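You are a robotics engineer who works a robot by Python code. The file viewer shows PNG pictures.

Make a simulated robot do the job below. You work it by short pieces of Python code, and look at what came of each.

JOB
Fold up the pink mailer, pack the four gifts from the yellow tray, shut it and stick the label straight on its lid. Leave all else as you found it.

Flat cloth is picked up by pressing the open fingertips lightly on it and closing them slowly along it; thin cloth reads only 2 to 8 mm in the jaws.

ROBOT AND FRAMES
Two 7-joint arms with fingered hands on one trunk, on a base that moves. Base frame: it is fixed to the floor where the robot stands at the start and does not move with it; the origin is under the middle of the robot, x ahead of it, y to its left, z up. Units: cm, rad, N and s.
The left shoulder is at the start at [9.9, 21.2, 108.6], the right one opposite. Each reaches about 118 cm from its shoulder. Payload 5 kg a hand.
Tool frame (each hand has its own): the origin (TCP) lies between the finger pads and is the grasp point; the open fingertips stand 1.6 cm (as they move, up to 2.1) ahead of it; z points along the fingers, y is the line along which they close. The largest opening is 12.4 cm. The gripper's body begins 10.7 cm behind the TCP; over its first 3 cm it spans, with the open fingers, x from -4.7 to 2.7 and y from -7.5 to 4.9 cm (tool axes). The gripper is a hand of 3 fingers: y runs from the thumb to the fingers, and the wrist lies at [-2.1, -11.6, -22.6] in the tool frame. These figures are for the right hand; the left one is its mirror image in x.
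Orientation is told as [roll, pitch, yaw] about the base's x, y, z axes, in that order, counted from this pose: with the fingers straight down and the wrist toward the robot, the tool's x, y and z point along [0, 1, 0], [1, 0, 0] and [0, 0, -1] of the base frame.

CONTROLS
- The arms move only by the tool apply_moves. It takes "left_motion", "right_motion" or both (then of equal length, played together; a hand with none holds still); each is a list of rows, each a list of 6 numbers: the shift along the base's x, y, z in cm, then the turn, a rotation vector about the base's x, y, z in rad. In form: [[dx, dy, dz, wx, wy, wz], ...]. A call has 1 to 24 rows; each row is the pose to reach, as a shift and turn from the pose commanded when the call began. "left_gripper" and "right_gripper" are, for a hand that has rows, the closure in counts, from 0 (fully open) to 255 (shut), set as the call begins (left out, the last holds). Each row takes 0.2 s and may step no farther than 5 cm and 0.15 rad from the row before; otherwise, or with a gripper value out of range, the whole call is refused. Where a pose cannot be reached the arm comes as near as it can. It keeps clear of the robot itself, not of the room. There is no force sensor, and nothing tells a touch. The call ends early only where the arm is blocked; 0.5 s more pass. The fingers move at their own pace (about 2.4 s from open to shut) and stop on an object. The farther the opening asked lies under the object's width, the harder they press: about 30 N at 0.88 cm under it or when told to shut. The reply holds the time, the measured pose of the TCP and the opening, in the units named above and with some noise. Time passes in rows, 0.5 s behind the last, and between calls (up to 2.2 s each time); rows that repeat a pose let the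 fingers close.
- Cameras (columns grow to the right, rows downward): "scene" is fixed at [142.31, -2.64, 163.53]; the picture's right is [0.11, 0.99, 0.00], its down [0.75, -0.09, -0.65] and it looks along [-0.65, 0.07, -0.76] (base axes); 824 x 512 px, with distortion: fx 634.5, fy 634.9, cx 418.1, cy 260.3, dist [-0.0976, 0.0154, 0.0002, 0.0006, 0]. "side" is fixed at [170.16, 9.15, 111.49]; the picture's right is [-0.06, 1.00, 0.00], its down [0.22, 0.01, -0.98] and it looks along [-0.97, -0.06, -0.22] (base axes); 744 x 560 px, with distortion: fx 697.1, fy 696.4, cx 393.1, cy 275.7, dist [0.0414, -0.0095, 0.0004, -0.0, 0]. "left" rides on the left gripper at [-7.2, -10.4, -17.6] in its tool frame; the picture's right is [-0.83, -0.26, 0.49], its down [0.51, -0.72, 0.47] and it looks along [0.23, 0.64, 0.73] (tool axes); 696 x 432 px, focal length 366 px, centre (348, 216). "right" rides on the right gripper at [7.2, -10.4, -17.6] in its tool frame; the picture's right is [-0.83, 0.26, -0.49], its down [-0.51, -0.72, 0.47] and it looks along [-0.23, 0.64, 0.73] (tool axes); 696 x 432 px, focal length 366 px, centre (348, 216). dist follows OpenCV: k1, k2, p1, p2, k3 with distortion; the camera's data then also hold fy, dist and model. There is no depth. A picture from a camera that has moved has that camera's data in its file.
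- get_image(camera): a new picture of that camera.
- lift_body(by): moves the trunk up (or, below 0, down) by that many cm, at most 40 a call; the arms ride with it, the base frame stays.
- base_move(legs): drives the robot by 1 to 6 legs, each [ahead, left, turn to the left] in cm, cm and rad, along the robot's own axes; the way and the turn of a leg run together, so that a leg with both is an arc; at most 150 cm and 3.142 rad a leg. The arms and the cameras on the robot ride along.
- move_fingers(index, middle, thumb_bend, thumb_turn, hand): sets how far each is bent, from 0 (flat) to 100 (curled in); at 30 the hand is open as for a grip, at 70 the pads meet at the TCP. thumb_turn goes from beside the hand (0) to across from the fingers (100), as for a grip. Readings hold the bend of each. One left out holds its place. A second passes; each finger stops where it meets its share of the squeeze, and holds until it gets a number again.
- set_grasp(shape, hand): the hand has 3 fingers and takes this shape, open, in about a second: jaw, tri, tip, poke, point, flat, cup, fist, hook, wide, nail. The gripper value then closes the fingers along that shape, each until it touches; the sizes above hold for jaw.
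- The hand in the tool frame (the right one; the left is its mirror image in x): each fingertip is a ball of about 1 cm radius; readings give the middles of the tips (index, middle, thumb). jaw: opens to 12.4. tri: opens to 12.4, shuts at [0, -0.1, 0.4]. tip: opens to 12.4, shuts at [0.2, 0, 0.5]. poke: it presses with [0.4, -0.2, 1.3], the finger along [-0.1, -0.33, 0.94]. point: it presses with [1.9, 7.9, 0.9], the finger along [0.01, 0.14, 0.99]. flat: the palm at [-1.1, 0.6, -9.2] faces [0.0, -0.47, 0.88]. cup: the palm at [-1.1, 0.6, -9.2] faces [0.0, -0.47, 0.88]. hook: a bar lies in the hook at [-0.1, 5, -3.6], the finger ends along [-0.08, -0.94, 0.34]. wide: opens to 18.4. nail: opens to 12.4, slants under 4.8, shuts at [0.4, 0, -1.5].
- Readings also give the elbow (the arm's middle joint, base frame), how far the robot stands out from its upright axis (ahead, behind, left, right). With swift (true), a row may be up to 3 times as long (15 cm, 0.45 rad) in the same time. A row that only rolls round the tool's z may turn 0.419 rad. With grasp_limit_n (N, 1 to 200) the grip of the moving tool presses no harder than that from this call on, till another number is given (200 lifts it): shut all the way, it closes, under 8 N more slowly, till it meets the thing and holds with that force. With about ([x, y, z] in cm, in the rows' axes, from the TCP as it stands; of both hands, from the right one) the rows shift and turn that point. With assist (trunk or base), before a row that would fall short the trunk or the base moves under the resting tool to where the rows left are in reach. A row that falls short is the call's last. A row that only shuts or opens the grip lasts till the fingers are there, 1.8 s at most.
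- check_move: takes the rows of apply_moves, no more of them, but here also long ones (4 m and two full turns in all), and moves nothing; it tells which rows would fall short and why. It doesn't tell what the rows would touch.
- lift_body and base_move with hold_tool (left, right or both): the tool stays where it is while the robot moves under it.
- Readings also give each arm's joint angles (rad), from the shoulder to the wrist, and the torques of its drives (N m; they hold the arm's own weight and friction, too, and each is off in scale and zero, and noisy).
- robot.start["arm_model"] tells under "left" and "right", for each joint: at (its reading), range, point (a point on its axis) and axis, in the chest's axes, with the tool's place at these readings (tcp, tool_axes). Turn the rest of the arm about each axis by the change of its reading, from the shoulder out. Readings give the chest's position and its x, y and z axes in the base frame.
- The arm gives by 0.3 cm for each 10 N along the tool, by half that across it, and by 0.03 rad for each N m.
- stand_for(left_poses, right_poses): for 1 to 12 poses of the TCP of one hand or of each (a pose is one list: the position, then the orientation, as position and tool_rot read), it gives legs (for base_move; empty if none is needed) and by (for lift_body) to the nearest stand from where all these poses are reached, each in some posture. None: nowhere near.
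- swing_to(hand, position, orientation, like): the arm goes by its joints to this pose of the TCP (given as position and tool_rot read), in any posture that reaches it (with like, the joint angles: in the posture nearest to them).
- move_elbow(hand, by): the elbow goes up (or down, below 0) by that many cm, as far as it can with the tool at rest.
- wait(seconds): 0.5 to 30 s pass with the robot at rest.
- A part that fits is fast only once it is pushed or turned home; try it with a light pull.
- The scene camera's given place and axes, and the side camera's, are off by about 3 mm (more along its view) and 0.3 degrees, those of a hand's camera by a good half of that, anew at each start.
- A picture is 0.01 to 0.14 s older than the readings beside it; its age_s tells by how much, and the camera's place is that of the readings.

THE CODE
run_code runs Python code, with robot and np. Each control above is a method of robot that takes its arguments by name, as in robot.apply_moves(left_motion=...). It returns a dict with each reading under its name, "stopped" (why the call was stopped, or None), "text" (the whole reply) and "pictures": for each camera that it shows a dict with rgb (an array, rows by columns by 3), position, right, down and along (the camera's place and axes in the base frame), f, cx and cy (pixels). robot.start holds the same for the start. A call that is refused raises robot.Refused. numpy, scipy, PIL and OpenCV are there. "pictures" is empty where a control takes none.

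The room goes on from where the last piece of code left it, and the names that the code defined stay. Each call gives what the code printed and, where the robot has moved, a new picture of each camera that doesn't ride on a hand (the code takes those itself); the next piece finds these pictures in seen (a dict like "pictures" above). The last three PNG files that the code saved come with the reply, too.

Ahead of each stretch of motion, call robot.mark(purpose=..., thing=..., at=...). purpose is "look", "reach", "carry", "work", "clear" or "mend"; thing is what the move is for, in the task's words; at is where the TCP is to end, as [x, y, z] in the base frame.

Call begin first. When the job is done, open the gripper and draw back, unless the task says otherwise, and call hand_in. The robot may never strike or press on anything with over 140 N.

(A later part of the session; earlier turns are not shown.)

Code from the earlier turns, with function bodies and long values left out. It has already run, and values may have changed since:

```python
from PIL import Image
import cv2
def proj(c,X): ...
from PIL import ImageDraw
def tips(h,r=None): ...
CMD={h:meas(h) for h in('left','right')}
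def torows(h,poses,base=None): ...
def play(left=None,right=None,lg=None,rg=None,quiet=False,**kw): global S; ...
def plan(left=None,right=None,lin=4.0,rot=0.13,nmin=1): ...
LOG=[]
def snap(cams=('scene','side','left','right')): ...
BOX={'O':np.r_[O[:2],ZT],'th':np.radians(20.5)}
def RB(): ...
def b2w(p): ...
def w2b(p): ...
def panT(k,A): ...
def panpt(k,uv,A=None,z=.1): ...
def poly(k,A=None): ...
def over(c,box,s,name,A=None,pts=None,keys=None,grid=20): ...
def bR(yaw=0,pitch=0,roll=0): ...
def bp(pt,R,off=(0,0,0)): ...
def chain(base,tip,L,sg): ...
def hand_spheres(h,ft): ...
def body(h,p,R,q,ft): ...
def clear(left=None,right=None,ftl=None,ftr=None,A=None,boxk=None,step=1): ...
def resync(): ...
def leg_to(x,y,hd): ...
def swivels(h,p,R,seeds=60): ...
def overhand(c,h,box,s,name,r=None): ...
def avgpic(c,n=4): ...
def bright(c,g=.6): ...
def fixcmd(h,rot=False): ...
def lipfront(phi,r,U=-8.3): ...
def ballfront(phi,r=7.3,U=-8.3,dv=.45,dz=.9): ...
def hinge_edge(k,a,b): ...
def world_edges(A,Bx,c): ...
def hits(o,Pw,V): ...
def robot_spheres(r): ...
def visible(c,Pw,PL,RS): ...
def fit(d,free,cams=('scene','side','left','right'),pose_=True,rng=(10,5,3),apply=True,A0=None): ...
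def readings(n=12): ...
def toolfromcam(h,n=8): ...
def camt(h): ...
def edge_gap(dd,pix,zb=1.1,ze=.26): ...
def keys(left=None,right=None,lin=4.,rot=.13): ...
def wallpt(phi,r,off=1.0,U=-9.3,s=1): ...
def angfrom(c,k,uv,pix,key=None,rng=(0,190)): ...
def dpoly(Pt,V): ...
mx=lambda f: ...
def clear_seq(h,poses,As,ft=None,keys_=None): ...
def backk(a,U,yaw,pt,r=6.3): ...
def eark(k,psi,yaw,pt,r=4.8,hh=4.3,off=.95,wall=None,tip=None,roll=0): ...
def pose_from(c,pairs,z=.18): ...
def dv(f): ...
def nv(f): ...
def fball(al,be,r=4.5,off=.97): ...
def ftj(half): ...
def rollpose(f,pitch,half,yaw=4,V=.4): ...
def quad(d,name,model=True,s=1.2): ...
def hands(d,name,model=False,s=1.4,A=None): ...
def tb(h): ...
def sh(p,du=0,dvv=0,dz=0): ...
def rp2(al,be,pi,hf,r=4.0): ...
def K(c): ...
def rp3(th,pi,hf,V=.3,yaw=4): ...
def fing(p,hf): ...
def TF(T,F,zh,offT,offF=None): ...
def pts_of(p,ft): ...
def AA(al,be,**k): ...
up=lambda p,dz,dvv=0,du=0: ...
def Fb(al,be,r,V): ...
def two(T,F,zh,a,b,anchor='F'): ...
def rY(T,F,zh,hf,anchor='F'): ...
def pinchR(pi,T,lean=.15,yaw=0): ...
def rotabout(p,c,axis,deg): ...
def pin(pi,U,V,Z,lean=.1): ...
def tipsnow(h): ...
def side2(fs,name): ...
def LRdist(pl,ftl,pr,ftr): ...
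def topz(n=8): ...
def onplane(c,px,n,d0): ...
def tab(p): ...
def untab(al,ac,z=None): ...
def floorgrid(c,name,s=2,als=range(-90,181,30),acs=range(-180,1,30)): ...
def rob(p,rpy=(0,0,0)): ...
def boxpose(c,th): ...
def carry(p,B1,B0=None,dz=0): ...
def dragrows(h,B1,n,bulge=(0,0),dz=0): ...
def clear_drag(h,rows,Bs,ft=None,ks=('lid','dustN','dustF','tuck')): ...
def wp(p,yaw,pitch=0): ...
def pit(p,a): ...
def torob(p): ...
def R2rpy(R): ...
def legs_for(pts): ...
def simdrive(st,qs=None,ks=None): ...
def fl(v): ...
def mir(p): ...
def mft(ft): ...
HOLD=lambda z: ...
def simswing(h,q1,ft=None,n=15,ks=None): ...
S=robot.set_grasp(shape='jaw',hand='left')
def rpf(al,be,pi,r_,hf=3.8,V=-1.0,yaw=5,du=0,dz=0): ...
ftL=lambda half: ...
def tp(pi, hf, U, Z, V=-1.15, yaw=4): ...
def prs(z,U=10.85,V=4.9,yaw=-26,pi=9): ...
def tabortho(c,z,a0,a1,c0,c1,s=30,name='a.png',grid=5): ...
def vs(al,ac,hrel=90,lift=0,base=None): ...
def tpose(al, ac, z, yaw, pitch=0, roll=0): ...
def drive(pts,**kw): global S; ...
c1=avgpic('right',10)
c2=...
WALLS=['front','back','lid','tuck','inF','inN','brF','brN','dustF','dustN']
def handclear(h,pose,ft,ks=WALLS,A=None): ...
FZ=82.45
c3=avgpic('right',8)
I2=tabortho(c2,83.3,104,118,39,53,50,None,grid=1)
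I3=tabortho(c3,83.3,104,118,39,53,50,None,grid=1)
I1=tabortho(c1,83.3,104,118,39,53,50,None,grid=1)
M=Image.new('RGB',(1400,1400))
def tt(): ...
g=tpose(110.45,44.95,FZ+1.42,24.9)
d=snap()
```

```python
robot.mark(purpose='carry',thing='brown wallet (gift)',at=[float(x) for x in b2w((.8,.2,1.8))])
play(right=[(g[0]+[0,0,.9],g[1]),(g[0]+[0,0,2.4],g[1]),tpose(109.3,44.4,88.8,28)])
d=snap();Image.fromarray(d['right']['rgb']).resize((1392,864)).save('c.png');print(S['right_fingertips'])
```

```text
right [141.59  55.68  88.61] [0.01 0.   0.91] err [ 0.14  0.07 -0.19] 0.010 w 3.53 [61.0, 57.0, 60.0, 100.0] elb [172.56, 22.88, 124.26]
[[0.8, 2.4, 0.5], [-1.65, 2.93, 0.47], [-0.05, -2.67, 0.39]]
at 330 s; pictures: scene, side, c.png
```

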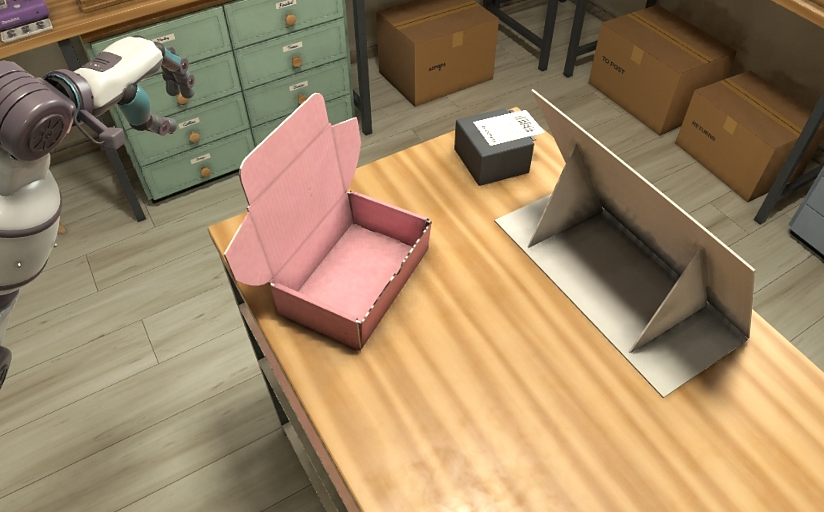

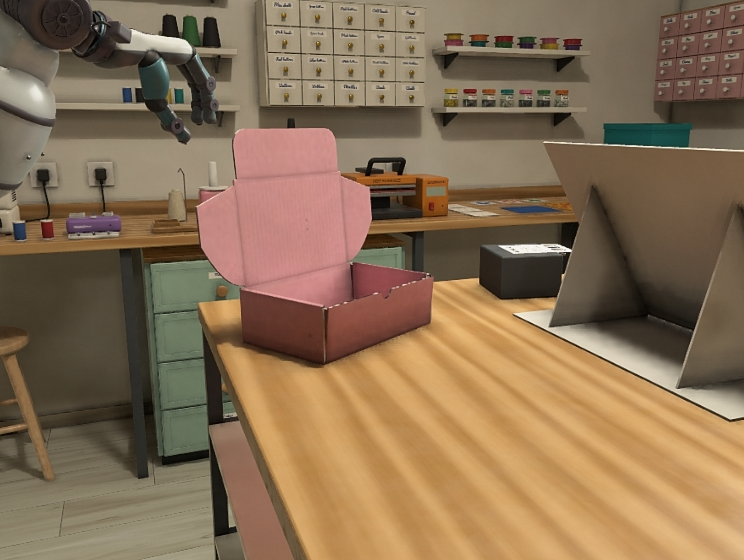

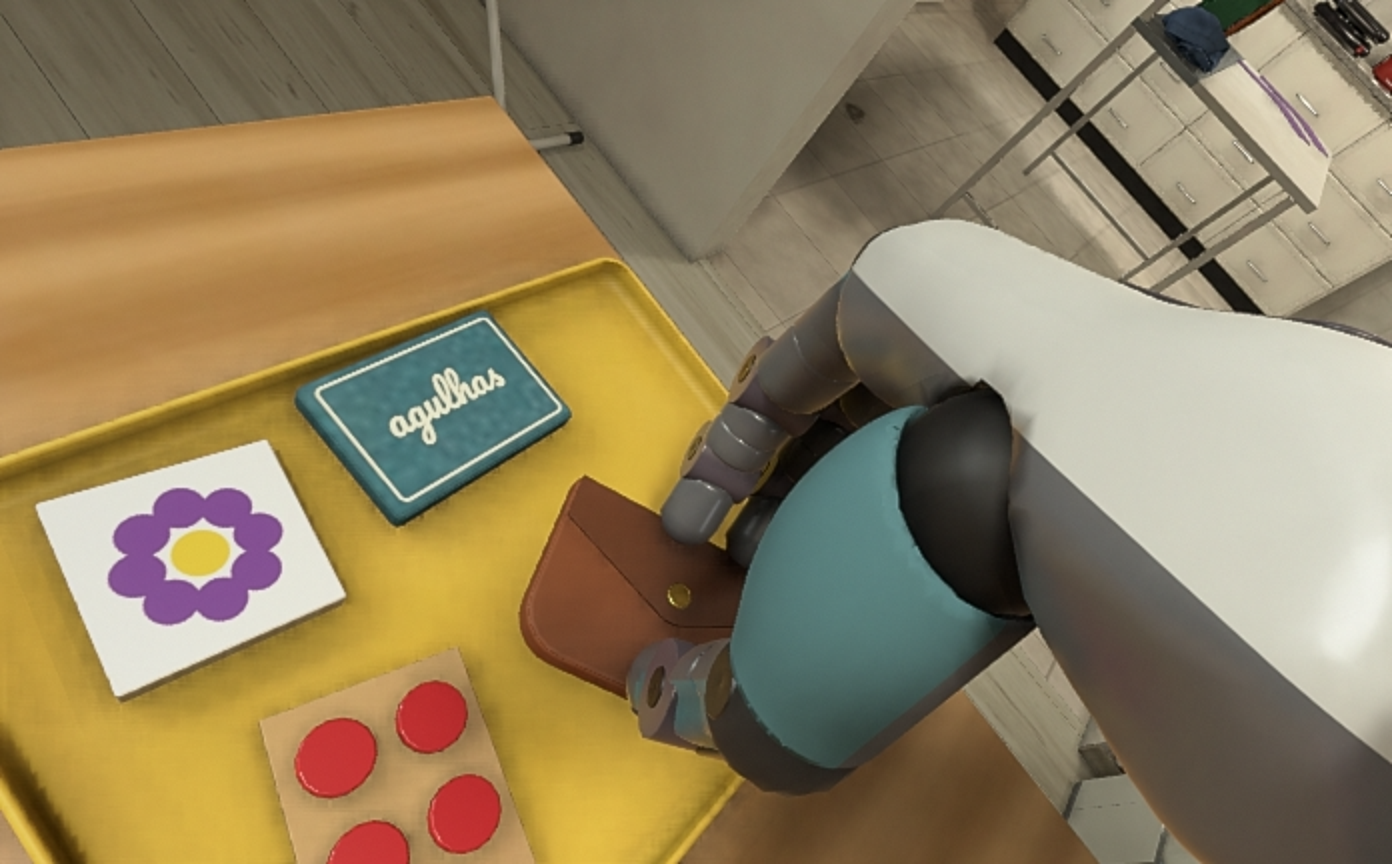

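```python
c4=avgpic('right',6);print(tipsnow('right'))
Image.fromarray(np.asarray(c4['rgb']).astype(np.uint8)).resize((1392,864)).save('c.png')
tabortho(c4,83.3,93,121,37,60,44,'b.png',grid=1);print(tab(c4['position']),c4['position'])
```

```text
[[21.52 89.18  6.2 ]
 [23.96 89.48  6.1 ]
 [22.06 84.02  6.3 ]]
[96.94 46.03] [129.53  51.93 106.38]
at 330 s; pictures: scene, side, c.png, b.png
```

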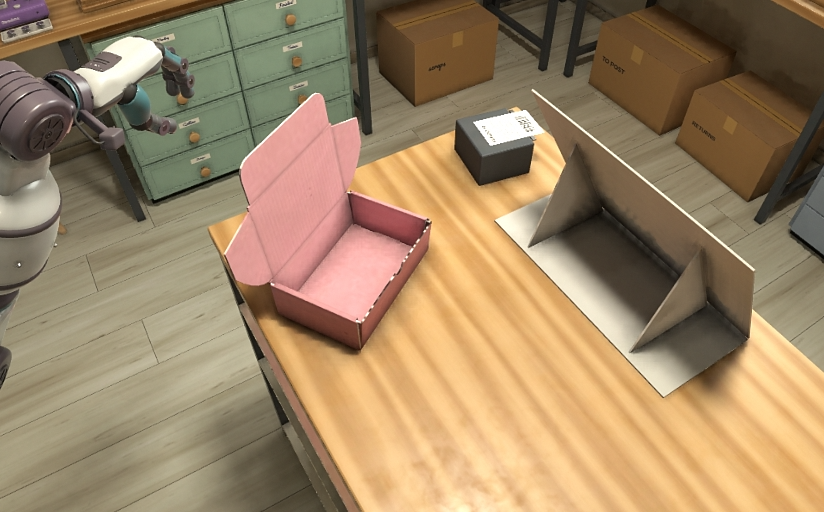

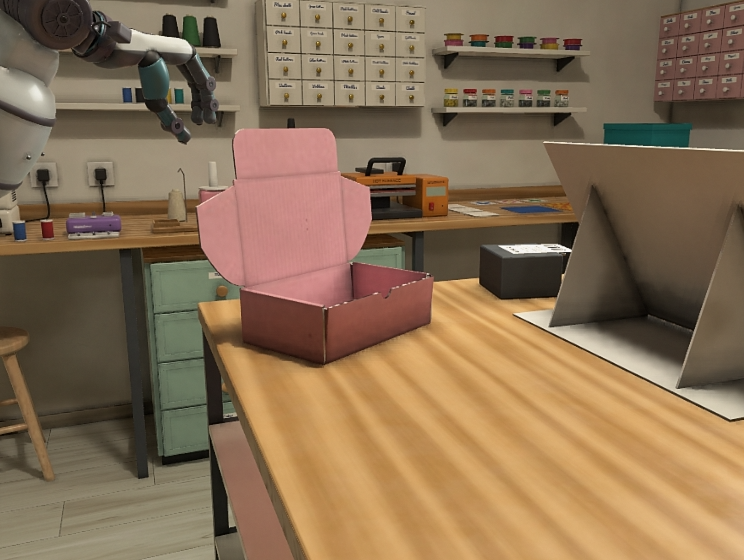

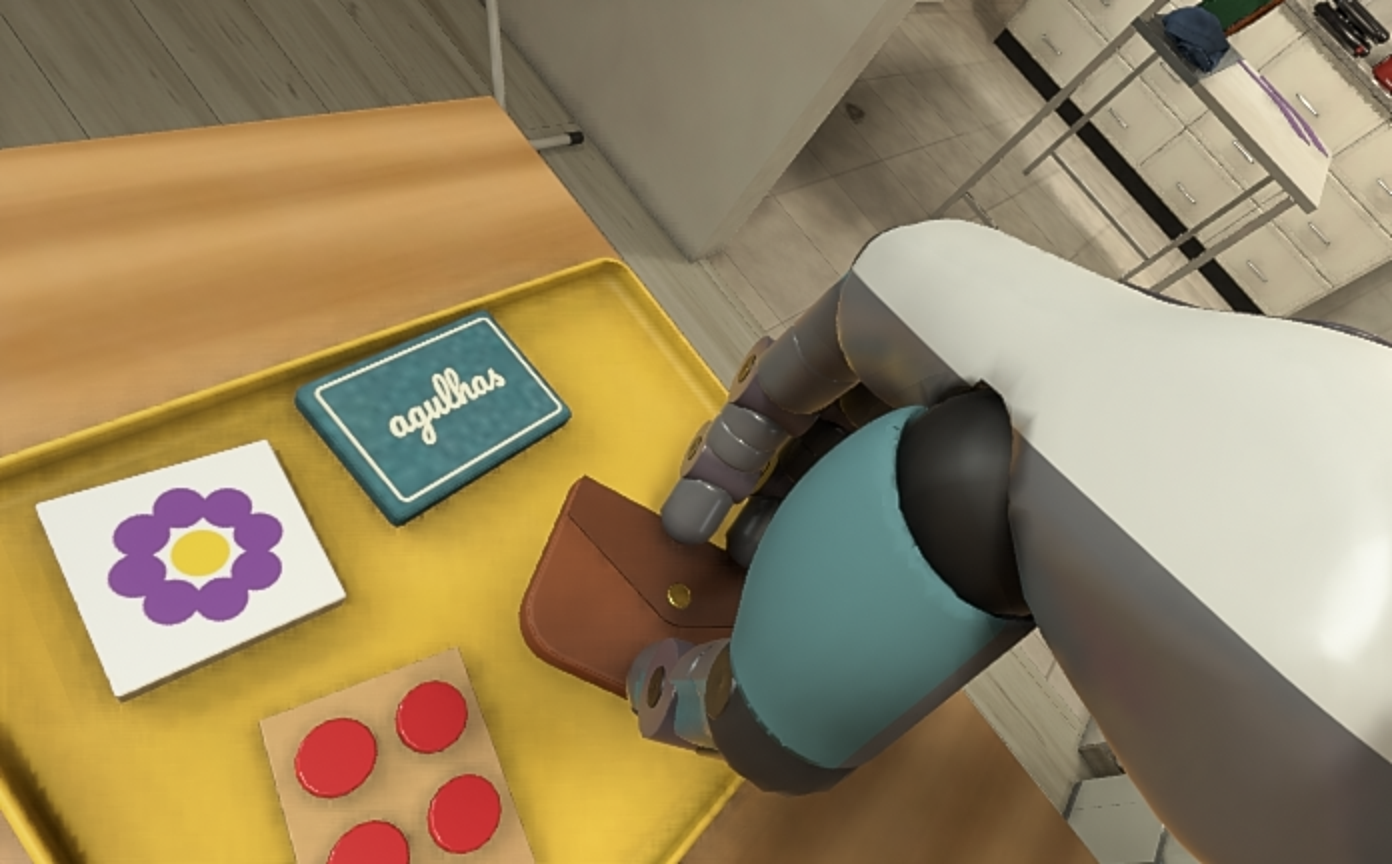

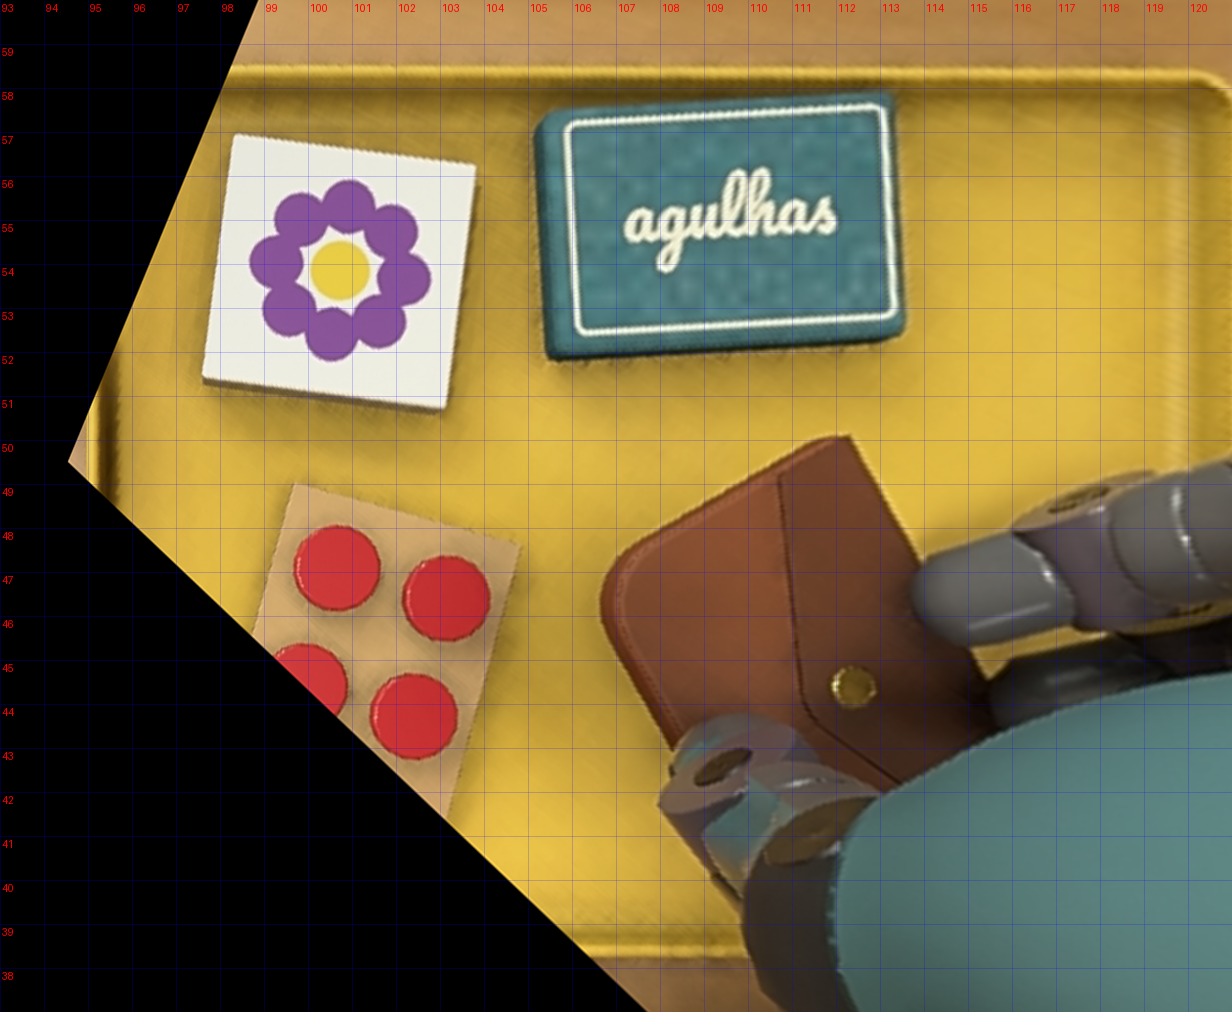

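```python
d=snap();fit(d,['front','back','lid'],rng=(6,3),cams=('scene','side'));ub=np.degrees(BOX['th'])-24.7
def bpose(U,V,Z,yaw=187,pi=0): return (b2w((U,V,Z)),bR(yaw,pi))
def tobox(Z,U=.8,V=.2,yaw=187,y0=None):
    p0=CMD['right'][0];a0,c0=tab(p0);y0=np.degrees(R2rpy(CMD['right'][1])[2])-24.7;y1=yaw+ub
    f=lambda t:y0+(y1-y0)*t
    e=tab(b2w((U+1.5,V+17,0)))
    return [tpose(a0-11,c0-5.5,90.5,f(.15)),tpose(70,30,91.5,f(.5)),tpose(e[0]+8,e[1]+1,94.5,f(.8)),bpose(U+.6,V+8,13.2,yaw-6),bpose(U,V+1,11,yaw),bpose(U,V,7,yaw),bpose(U,V,Z+1.2,yaw)]
Wp=tobox(2.35)
pl=plan(right=Wp,lin=4.4,rot=.14);n=len(pl['right']);print(n)
clear(right=pl['right']+[bpose(.8,.2,2.3)],ftr=ftj(3.4),boxk=WALLS)
print(robot.check_move(right_motion=torows('right',pl['right'][::2]+[bpose(.8,.2,2.3)]))['text'][:60])
print([w2b(p_).round(1).tolist() for p_,_ in pl['right'][-10:]])
```

```text
fit n 891 med 0.56 shift [ 0.   -0.11] dth -0.32 {'front': (np.float64(85.7), np.float64(0.5)), 'back': (np.float64(87.9), np.float64(0.5)), 'lid': (np.float64(-3.7), np.float64(0.5))}
22
right q [ 2.08  0.09 -1.92  1.61  0.88 -1.05  1.45] elbow [121.69  15.4  121.94]
{'r:table': (0.8, 'index', 22), 'r:tray': (4.4, 'thumb', 0), 'r:front': (3.8, 'middle', 18), 'r:back': (4.9, 'index', 22), 'r:lid': (2.0, 'cam', 22), 'r:tuck': (2.3, 'cam', 21), 'r:inF': (4.4, 'thumb', 22), 'r:inN': (4.1, 'middle', 22), 'r:brF': (4.4, 'thumb', 22), 'r:brN': (4.2, 'middle', 21), 'r:dustF': (1.6, 'cam', 22), 'r:dustN': (7.8, 'index', 21), 'L-R': (14.0, 'cam', 'cam', 19)}
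every row is in reach
right fingertips at the last pose, as 
[[8.3, 31.7, 11.4], [6.8, 27.7, 12.0], [5.4, 23.5, 12.5], [4.3, 19.3, 12.7], [3.2, 15.0, 12.9], [2.1, 10.8, 13.1], [1.3, 6.5, 12.7], [0.9, 2.4, 11.4], [0.8, 0.4, 7.9], [0.8, 0.2, 3.5]]
at 330 s; pictures: scene, side
```

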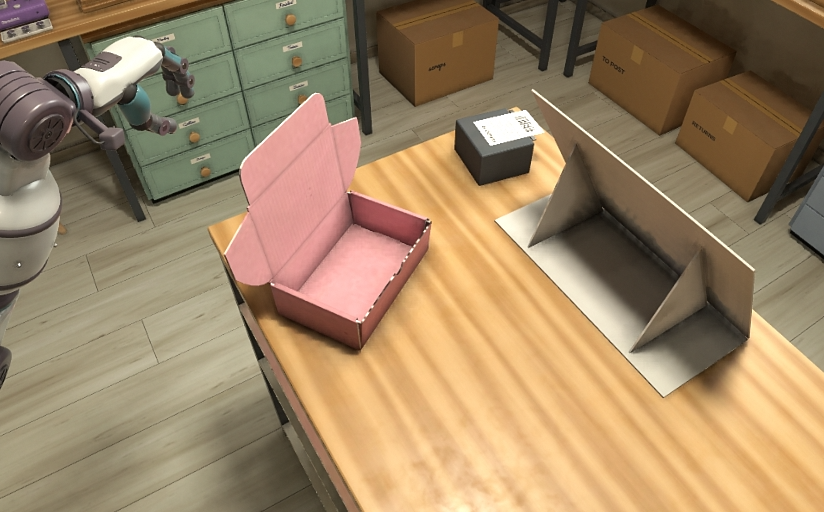

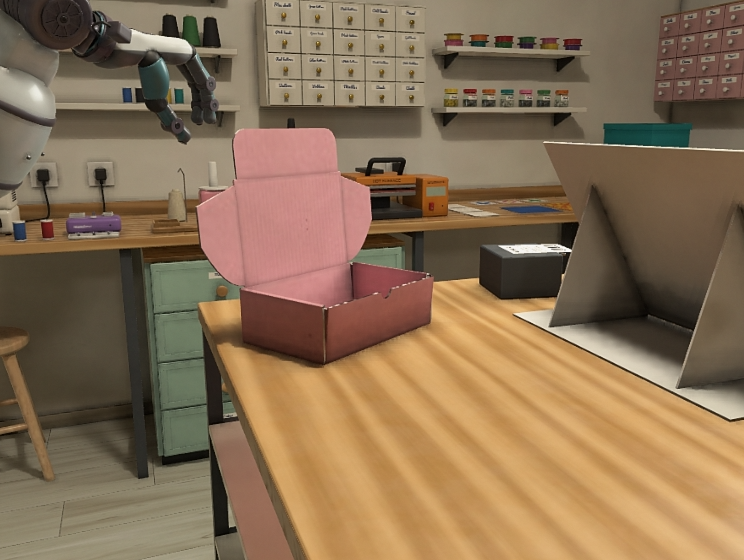

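```python
Wp=tobox(2.3,yaw=190);pl=plan(right=Wp,lin=4.4,rot=.14)
robot.mark(purpose='carry',thing='brown wallet (gift)',at=[float(x) for x in b2w((.8,.2,2.3))])
play(right=pl['right']+[bpose(.8,.2,2.35,190)]);print(tb('right'))
d=snap();Image.fromarray(d['right']['rgb']).resize((1392,864)).save('c.png')
```

```text
right [76.01 -4.61 84.44] [ 0.01 -0.    2.72] err [ 0.11  0.1  -0.01] 0.009 w 3.54 [61.0, 57.0, 60.0, 100.0] elb [122.32, 15.67, 122.22]
[[-1.4  -0.86  1.85]
 [-2.28  1.42  1.93]
 [ 3.46  0.84  1.94]]
at 335 s; pictures: scene, side, c.png
```

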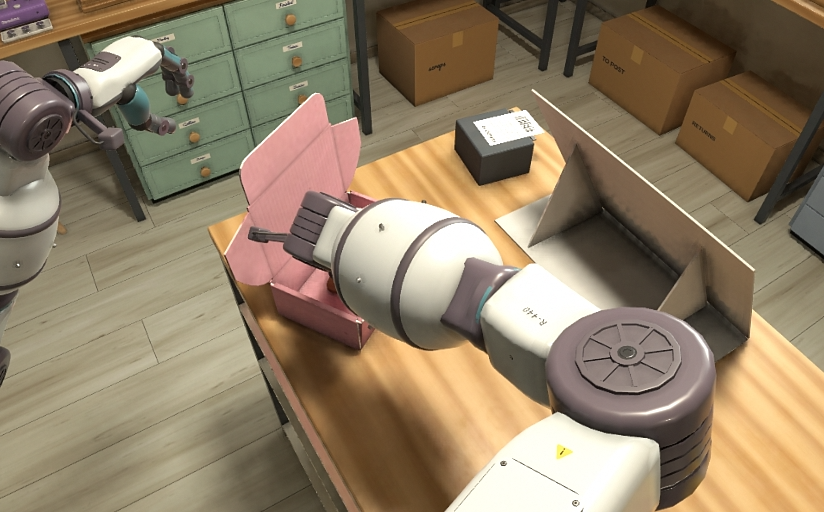

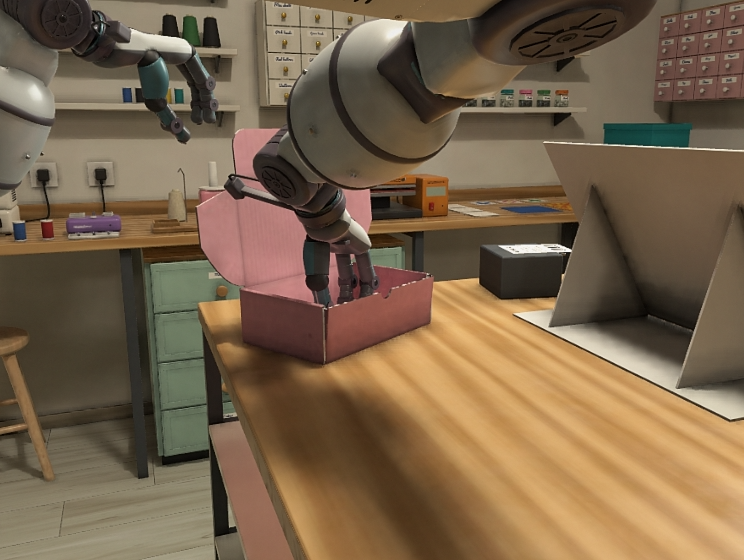

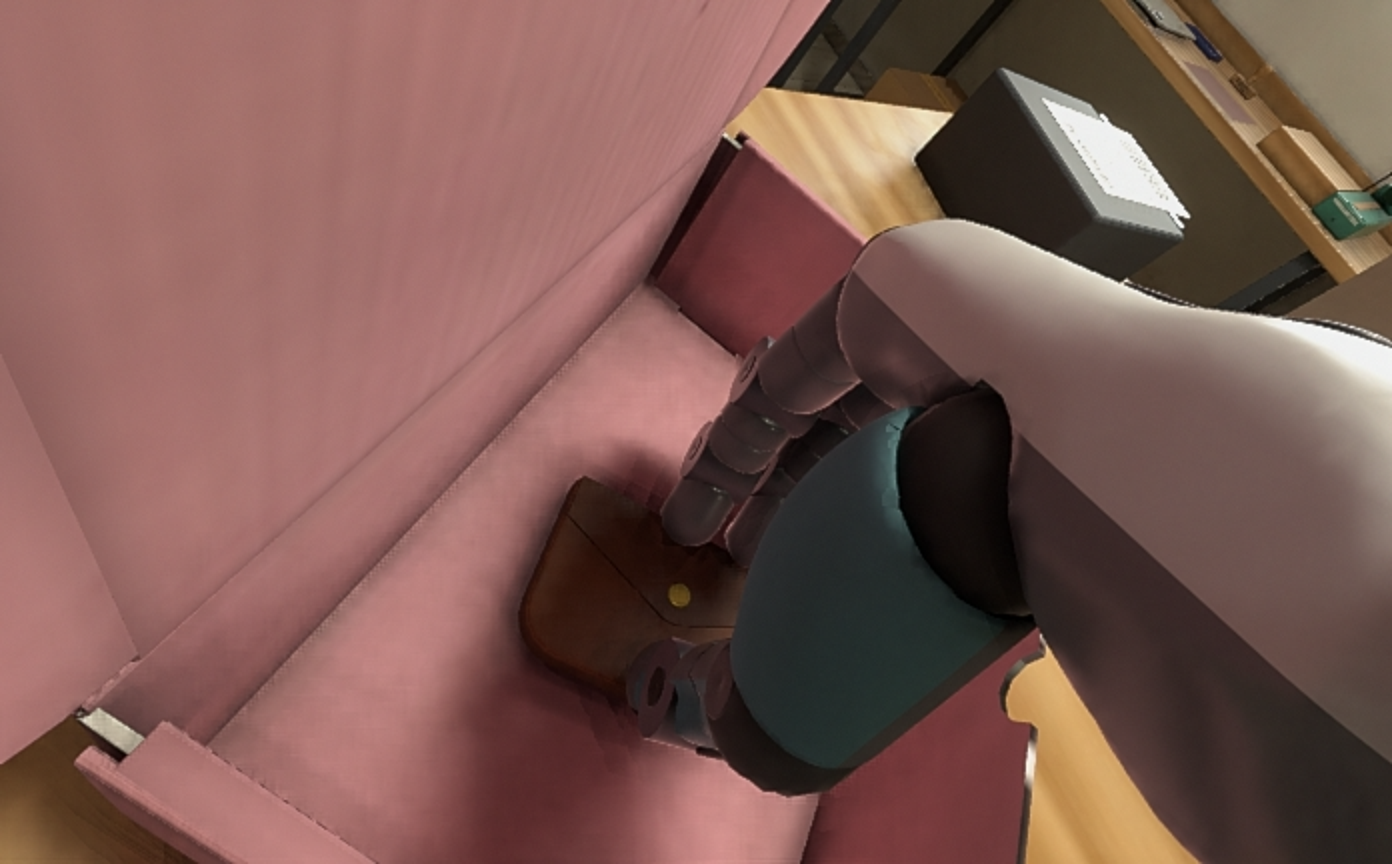

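```python
idx=[]
for i,dd in enumerate(LOG):
    s=dd['S']
    for h in('left','right'):
        if s.get(h+'_shape') in('nail','tip'): print(i,h,s[h+'_shape'],s[h+'_gripper_width'],s[h+'_bend'],s[h+'_fingertips'],s[h+'_position'],s[h+'_tool_rot']);idx.append((i,h))
ims=[]
for i,h in idx[:6]:
    if h in LOG[i]:
        c=LOG[i][h];box=(250,140,480,432) if h=='left' else (216,140,446,432)
        I=Image.fromarray(np.asarray(c['rgb']).astype(np.uint8)).crop(box).resize((460,584),Image.LANCZOS);ImageDraw.Draw(I).text((4,4),str(i),fill=(0,255,0));ims.append(I)
M=Image.new('RGB',(1380,1168))
for k,I in enumerate(ims): M.paste(I,(460*(k%3),584*(k//3)))
M.save('a.png')
```

```text
3 left nail 3.82 [69.0, 93.0, 50.0, 100.0] [[-0.4, 2.81, -1.42], [1.29, -0.4, -5.7], [-0.24, -3.0, -1.69]] [62.95, 10.48, 85.56] [0.005, -0.209, -0.692]
4 left nail 3.78 [69.0, 93.0, 50.0, 100.0] [[-0.4, 2.81, -1.42], [1.29, -0.4, -5.7], [-0.18, -3.02, -1.65]] [63.68, 9.69, 81.89] [0.006, -0.134, -0.693]
5 left nail 3.7 [69.0, 93.0, 50.0, 100.0] [[-0.4, 2.81, -1.42], [1.29, -0.4, -5.7], [-0.28, -2.91, -1.64]] [63.82, 9.47, 83.88] [0.006, -0.136, -0.693]
12 right tip 10.92 [33.0, 93.0, 34.0, 98.0] [[0.17, 6.77, 0.26], [-1.22, -0.45, -5.66], [-0.11, -7.22, 0.21]] [73.39, -12.01, 83.33] [-0.006, -0.004, 1.801]
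13 right tip 10.47 [36.0, 93.0, 38.0, 98.0] [[0.1, 5.98, 0.63], [-1.22, -0.45, -5.66], [0.13, -6.84, 0.21]] [66.01, -14.71, 83.64] [-0.009, -0.015, 1.796]
14 right tip 11.86 [30.0, 93.0, 33.0, 97.0] [[0.06, 7.09, 0.28], [-1.22, -0.45, -5.66], [-0.01, -7.2, 0.16]] [65.89, -14.78, 86.51] [0.0, -0.009, 1.798]
15 right tip 11.86 [30.0, 93.0, 33.0, 97.0] [[0.06, 7.09, 0.28], [-1.22, -0.45, -5.66], [-0.01, -7.2, 0.16]] [65.87, -14.76, 86.5] [0.0, -0.009, 1.798]
16 right tip 11.08 [30.0, 93.0, 38.0, 97.0] [[-0.01, 6.85, 0.44], [-1.22, -0.45, -5.66], [0.06, -7.01, 0.17]] [58.12, -12.89, 83.45] [-0.007, 0.001, 1.789]
17 right tip 11.18 [28.0, 93.0, 38.0, 97.0] [[0.04, 7.31, 0.14], [-1.22, -0.45, -5.66], [-0.03, -6.87, 0.09]] [58.08, -12.96, 83.55] [-0.003, -0.021, 1.789]
18 right tip 11.34 [28.0, 93.0, 38.0, 98.0] [[0.09, 7.39, 0.2], [-1.22, -0.45, -5.66], [-0.02, -6.97, 0.1]] [58.04, -12.93, 83.44] [-0.001, 0.005, 1.792]
19 right tip 11.23 [28.0, 93.0, 38.0, 97.0] [[0.09, 7.39, 0.2], [-1.22, -0.45, -5.66], [0.1, -6.98, 0.15]] [58.09, -12.94, 83.41] [-0.001, 0.007, 1.793]
20 right tip 11.19 [28.0, 93.0, 38.0, 97.0] [[0.0, 7.34, 0.21], [-1.22, -0.45, -5.66], [0.1, -6.98, 0.15]] [58.08, -12.93, 83.41] [-0.001, 0.007, 1.793]
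21 right tip 10.94 [35.0, 93.0, 34.0, 97.0] [[0.03, 6.23, 0.54], [-1.22, -0.45, -5.66], [-0.04, -7.16, 0.18]] [59.8, -16.3, 83.57] [-0.004, -0.014, 1.788]
22 right tip 10.54 [35.0, 93.0, 37.0, 98.0] [[0.06, 6.33, 0.49], [-1.22, -0.45, -5.66], [0.12, -6.75, 0.2]] [59.92, -16.39, 83.56] [-0.003, -0.011, 1.785]
23 right tip 10.87 [36.0, 93.0, 37.0, 98.0] [[0.1, 5.7, 0.68], [-1.22, -0.45, -5.66], [0.1, -7.13, 0.21]] [59.71, -16.41, 83.53] [-0.007, -0.017, 1.783]
24 right tip 11.29 [30.0, 93.0, 38.0, 97.0] [[-0.05, 6.97, 0.36], [-1.22, -0.45, -5.66], [0.1, -7.08, 0.2]] [59.87, -16.49, 83.39] [0.002, 0.0, 1.789]
at 335 s; pictures: a.png
```

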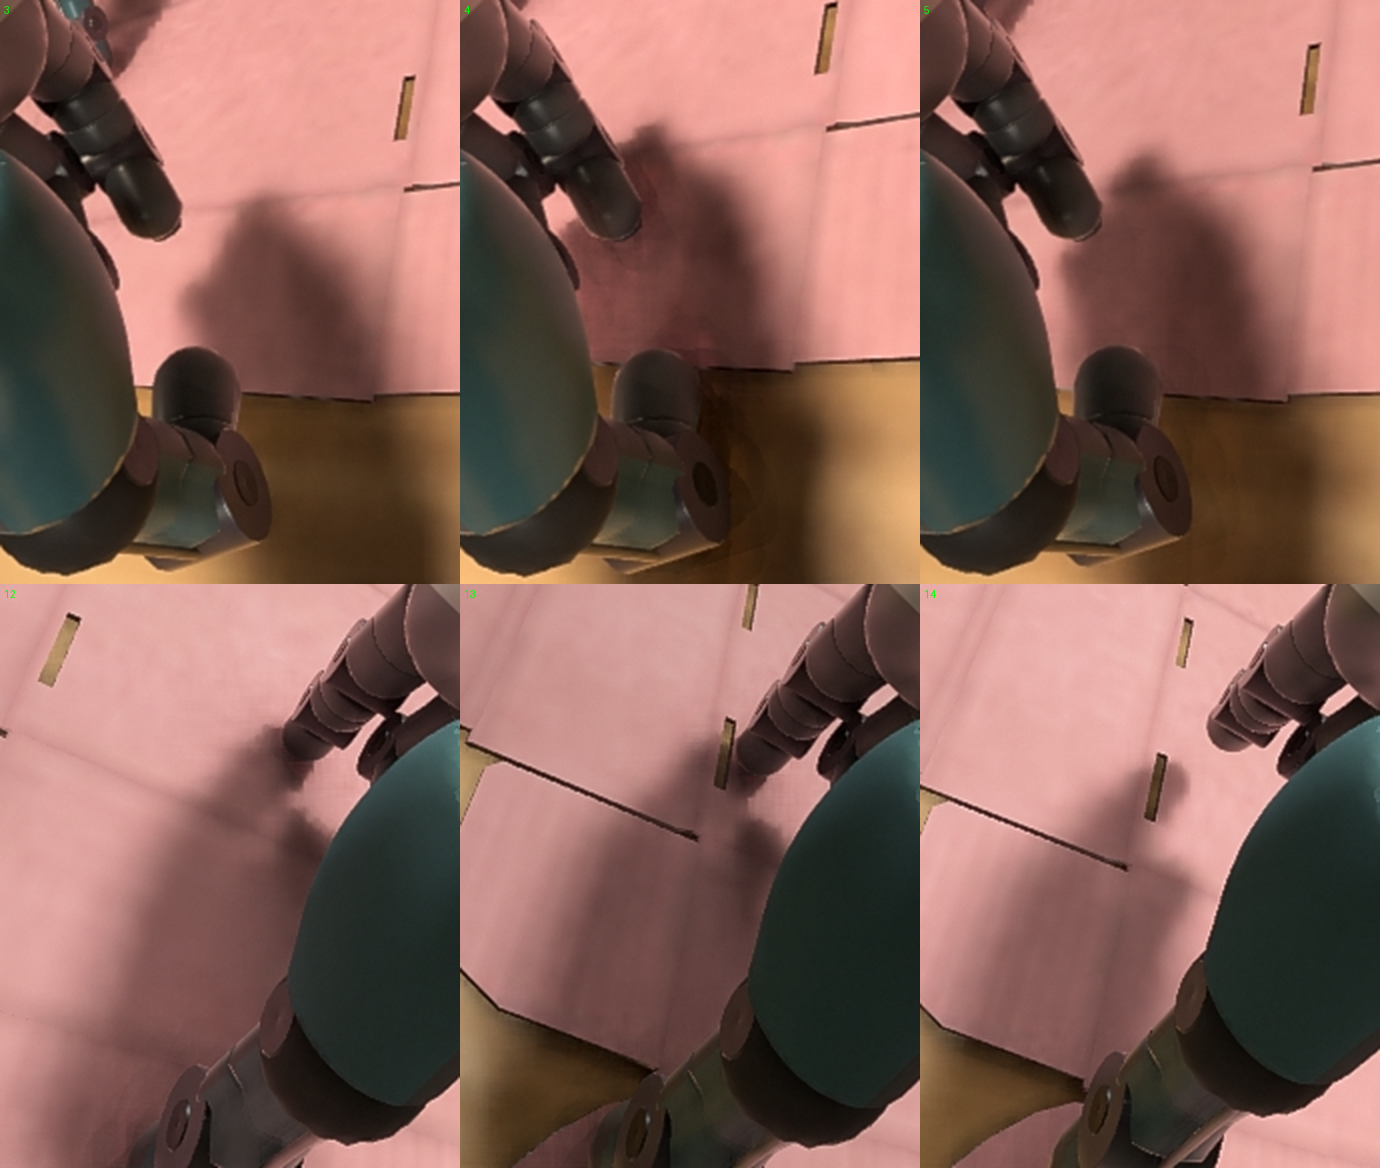

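```python
def totray(al,ac,yaw,z=87.3,U=.8,V=.2,y0=190):
    ya=y0+ub;f=lambda t:ya+(yaw-ya)*t;e=tab(b2w((U+1.5,V+17,0)))
    return [bpose(U,V+.2,8,y0),bpose(U+.3,V+4,11.8,y0-2),tpose(e[0]+6,e[1]+1,94.5,f(.2)),tpose(72,31,94,f(.55)),tpose(al-9,ac-7,92,f(.9)),tpose(al-.8,ac-.7,z+1.6,yaw),tpose(al,ac,z,yaw)]
Wp=totray(100.65,53.4,-7.3);pl=plan(right=Wp,lin=4.7,rot=.145);print(len(pl['right']))
clear(right=pl['right']+[tpose(100.65,53.4,84.3,-7.3)],ftr=ftj(3.7),boxk=WALLS)
r=robot.check_move(right_motion=torows('right',pl['right'][::2]+[tpose(100.65,53.4,84.3,-7.3)]));print(r['text'][:60])
if r['text'].startswith('every row'):
    robot.mark(purpose='clear',thing='brown wallet (gift)',at=[float(x) for x in CMD['right'][0]])
    play(right=[CMD['right']],rg=143)
    robot.mark(purpose='reach',thing='flower tile (gift)',at=[float(x) for x in untab(100.65,53.4,84.3)])
    play(**pl)
    d=snap();c5=avgpic('right',8)
    Image.fromarray(np.asarray(c5['rgb']).astype(np.uint8)).resize((1392,864)).save('c.png')
    tabortho(c5,83.35,93,116,45,61,52,'a.png',grid=1);print(S['right_fingertips'],tab(c5['position']),c5['position'],tt())
```

```text
21
right q [ 2.05  0.77 -1.95  1.    1.27 -1.64  2.27] elbow [151.18  26.95 120.64]
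{'r:board': (6.9, 'cam', 15), 'r:table': (0.7, 'index', 21), 'r:tray': (0.3, 'thumb', 21), 'r:front': (3.1, 'middle', 2), 'r:back': (5.3, 'index', 0), 'r:lid': (4.1, 'cam', 0), 'r:tuck': (3.4, 'cam', 0), 'r:inF': (5.1, 'thumb', 0), 'r:inN': (5.0, 'middle', 0), 'r:brF': (5.1, 'thumb', 0), 'r:brN': (5.0, 'middle', 0), 'r:dustF': (4.4, 'cam', 0), 'r:dustN': (7.9, 'index', 0), 'L-R': (15.0, 'cam', 'cam', 1)}
every row is in reach
right fingertips at the last pose, as 
right [75.98 -4.75 84.48] [ 0.01 -0.    2.72] err [ 0.08 -0.04  0.03] 0.009 w 5.6 [52.0, 52.0, 52.0, 100.0] elb [121.92, 16.03, 121.87]
right [129.85  60.23  87.04] [0.01 0.   0.3 ] err [ 0.02  0.06 -0.26] 0.005 w 5.54 [52.0, 53.0, 52.0, 100.0] elb [151.89, 26.93, 122.05]
[[0.94, 3.7, 0.54], [-1.62, 3.7, 0.52], [0.0, -3.75, 0.43]] [91.37 62.12] [117.75  64.22 104.87] [[104.48, 53.9, 86.5], [104.16, 51.37, 86.51], [96.98, 53.92, 86.61]]
at 342 s; pictures: scene, side, c.png, a.png
```

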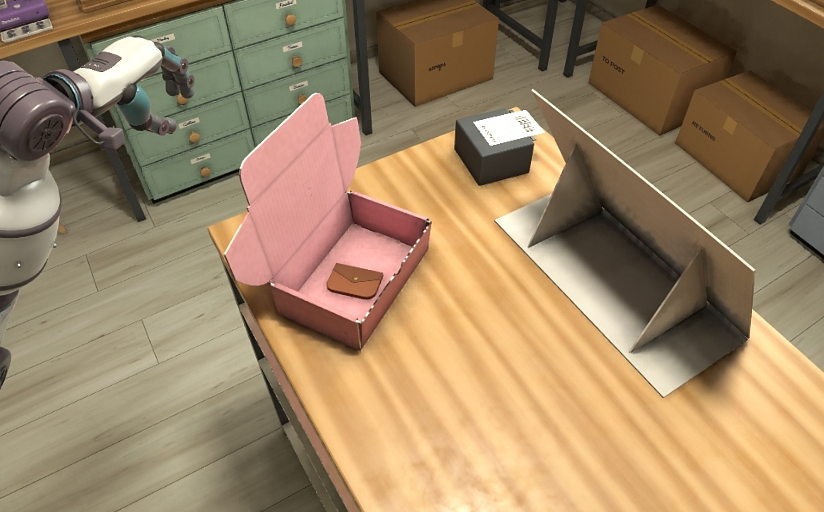

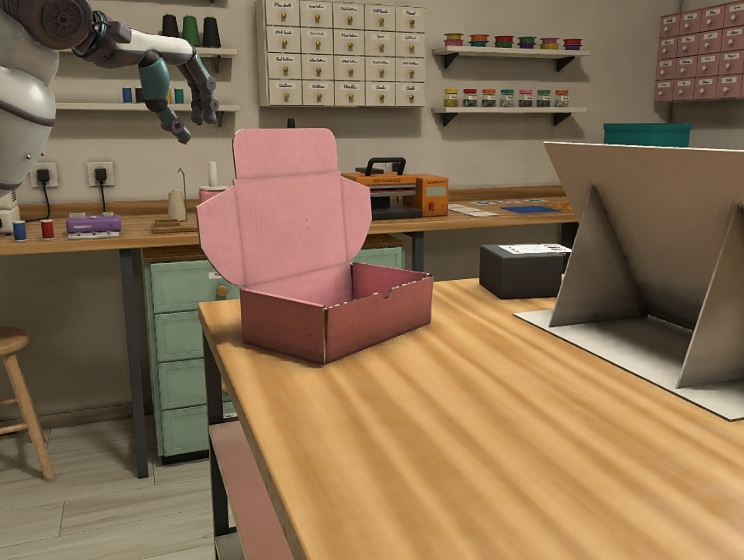

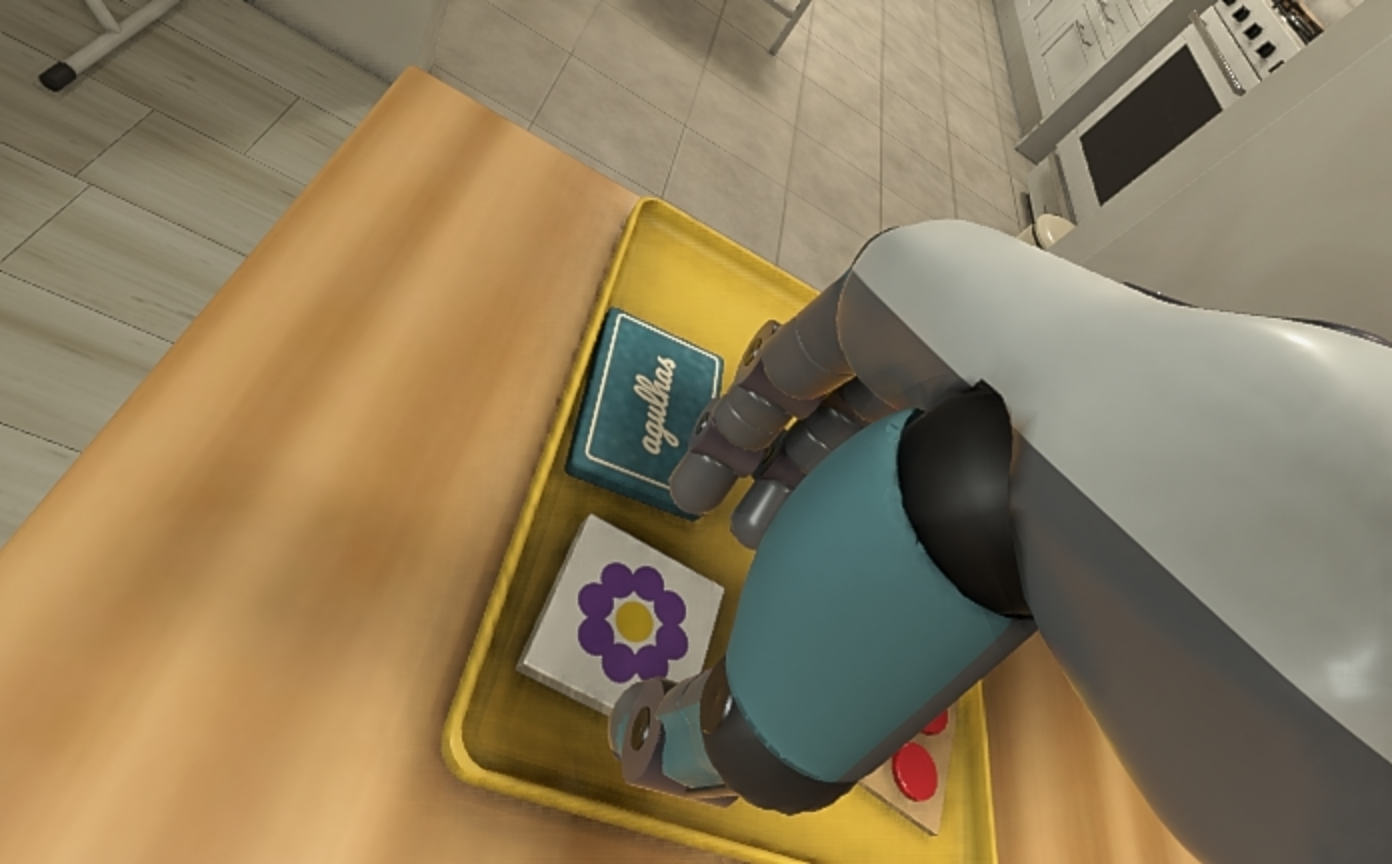

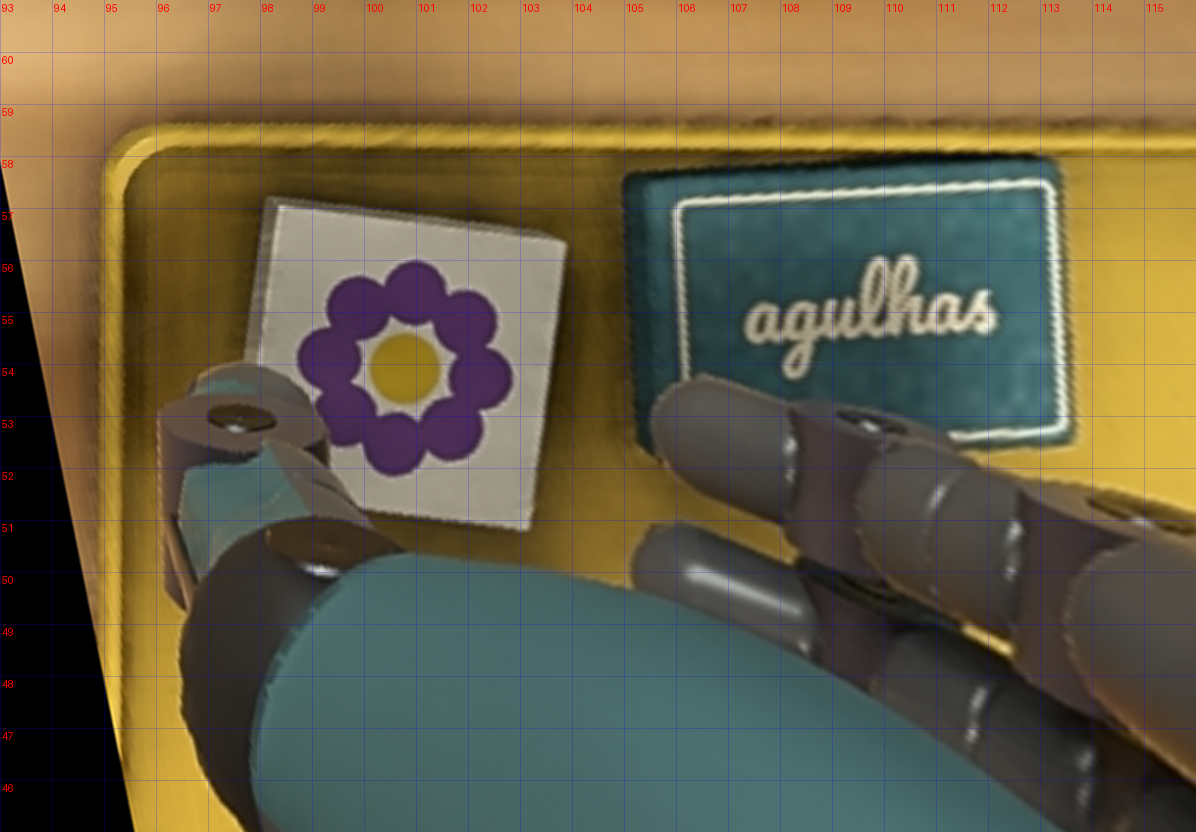

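```python
def boxortho(c,Z,name,s=36,lim=(13,10)):
    U_,V_=np.meshgrid(np.arange(-lim[0],lim[0],1/s),np.arange(lim[1],-lim[1],-1/s))
    Pw=b2w(np.c_[U_.ravel(),V_.ravel(),np.full(U_.size,Z)]);uv=proj(c,Pw).astype(np.float32)
    I=Image.fromarray(cv2.remap(np.asarray(c['rgb']).astype(np.uint8),uv[:,0].reshape(U_.shape),uv[:,1].reshape(U_.shape),cv2.INTER_CUBIC));D=ImageDraw.Draw(I,'RGBA')
    for a in range(-lim[0]+lim[0]%2,lim[0],2): D.line([((a+lim[0])*s,0),((a+lim[0])*s,I.size[1])],fill=(0,0,255,50));D.text(((a+lim[0])*s+2,2),'%g'%a,fill=(255,0,0))
    for a in range(-lim[1]+lim[1]%2,lim[1],2): D.line([(0,(lim[1]-a)*s),(I.size[0],(lim[1]-a)*s)],fill=(0,0,255,50));D.text((2,(lim[1]-a)*s+2),'%g'%a,fill=(255,0,0))
    if name: I.save(name)
    return I
boxortho(avgpic('scene'),1.0,'a.png')
g=tpose(100.63,53.45,84.4,-7.3)
play(right=[tpose(100.63,53.45,85.3,-7.3),g]);print(tt())
play(right=[g]*2,rg=255);print(tt(),S['right_fingertips'])
robot.mark(purpose='carry',thing='flower tile (gift)',at=[float(x) for x in b2w((.8,.2,3.2))])
play(right=[(g[0]+[0,0,.5],g[1]),(g[0]+[0,0,1.3],g[1]),(g[0]+[0,0,2.6],g[1])]);print(S['right_fingertips'])
d=snap();Image.fromarray(d['right']['rgb']).resize((1392,864)).save('c.png');tabortho(avgpic('right'),83.35,93,116,45,61,40,'b.png',grid=1);print(d['right']['position'])
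```

```text
right [129.89  60.3   84.21] [0.01 0.   0.31] err [ 0.1   0.09 -0.19] 0.005 w 5.54 [52.0, 53.0, 52.0, 100.0] elb [151.12, 27.26, 120.77]
[[104.55, 53.96, 83.67], [104.23, 51.42, 83.68], [97.04, 53.96, 83.78]]
right [129.76  60.15  84.42] [0.01 0.   0.3 ] err [-0.03 -0.06  0.02] 0.005 w 4.61 [56.0, 55.0, 55.0, 100.0] elb [151.12, 27.26, 120.77]
[[103.73, 53.9, 83.96], [103.43, 51.41, 83.91], [97.32, 53.78, 84.16]] [[0.89, 3.06, 0.46], [-1.62, 3.08, 0.5], [-0.05, -3.28, 0.26]]
right [129.85  60.22  86.89] [0.01 0.   0.31] err [ 0.06  0.01 -0.11] 0.005 w 3.03 [61.0, 61.0, 59.0, 100.0] elb [151.87, 26.97, 121.4]
[[0.88, 2.28, 0.53], [-1.6, 2.34, 0.54], [-0.02, -2.59, 0.32]]
[117.73  64.14 104.76]
at 346 s; pictures: scene, side, a.png, c.png, b.png
```

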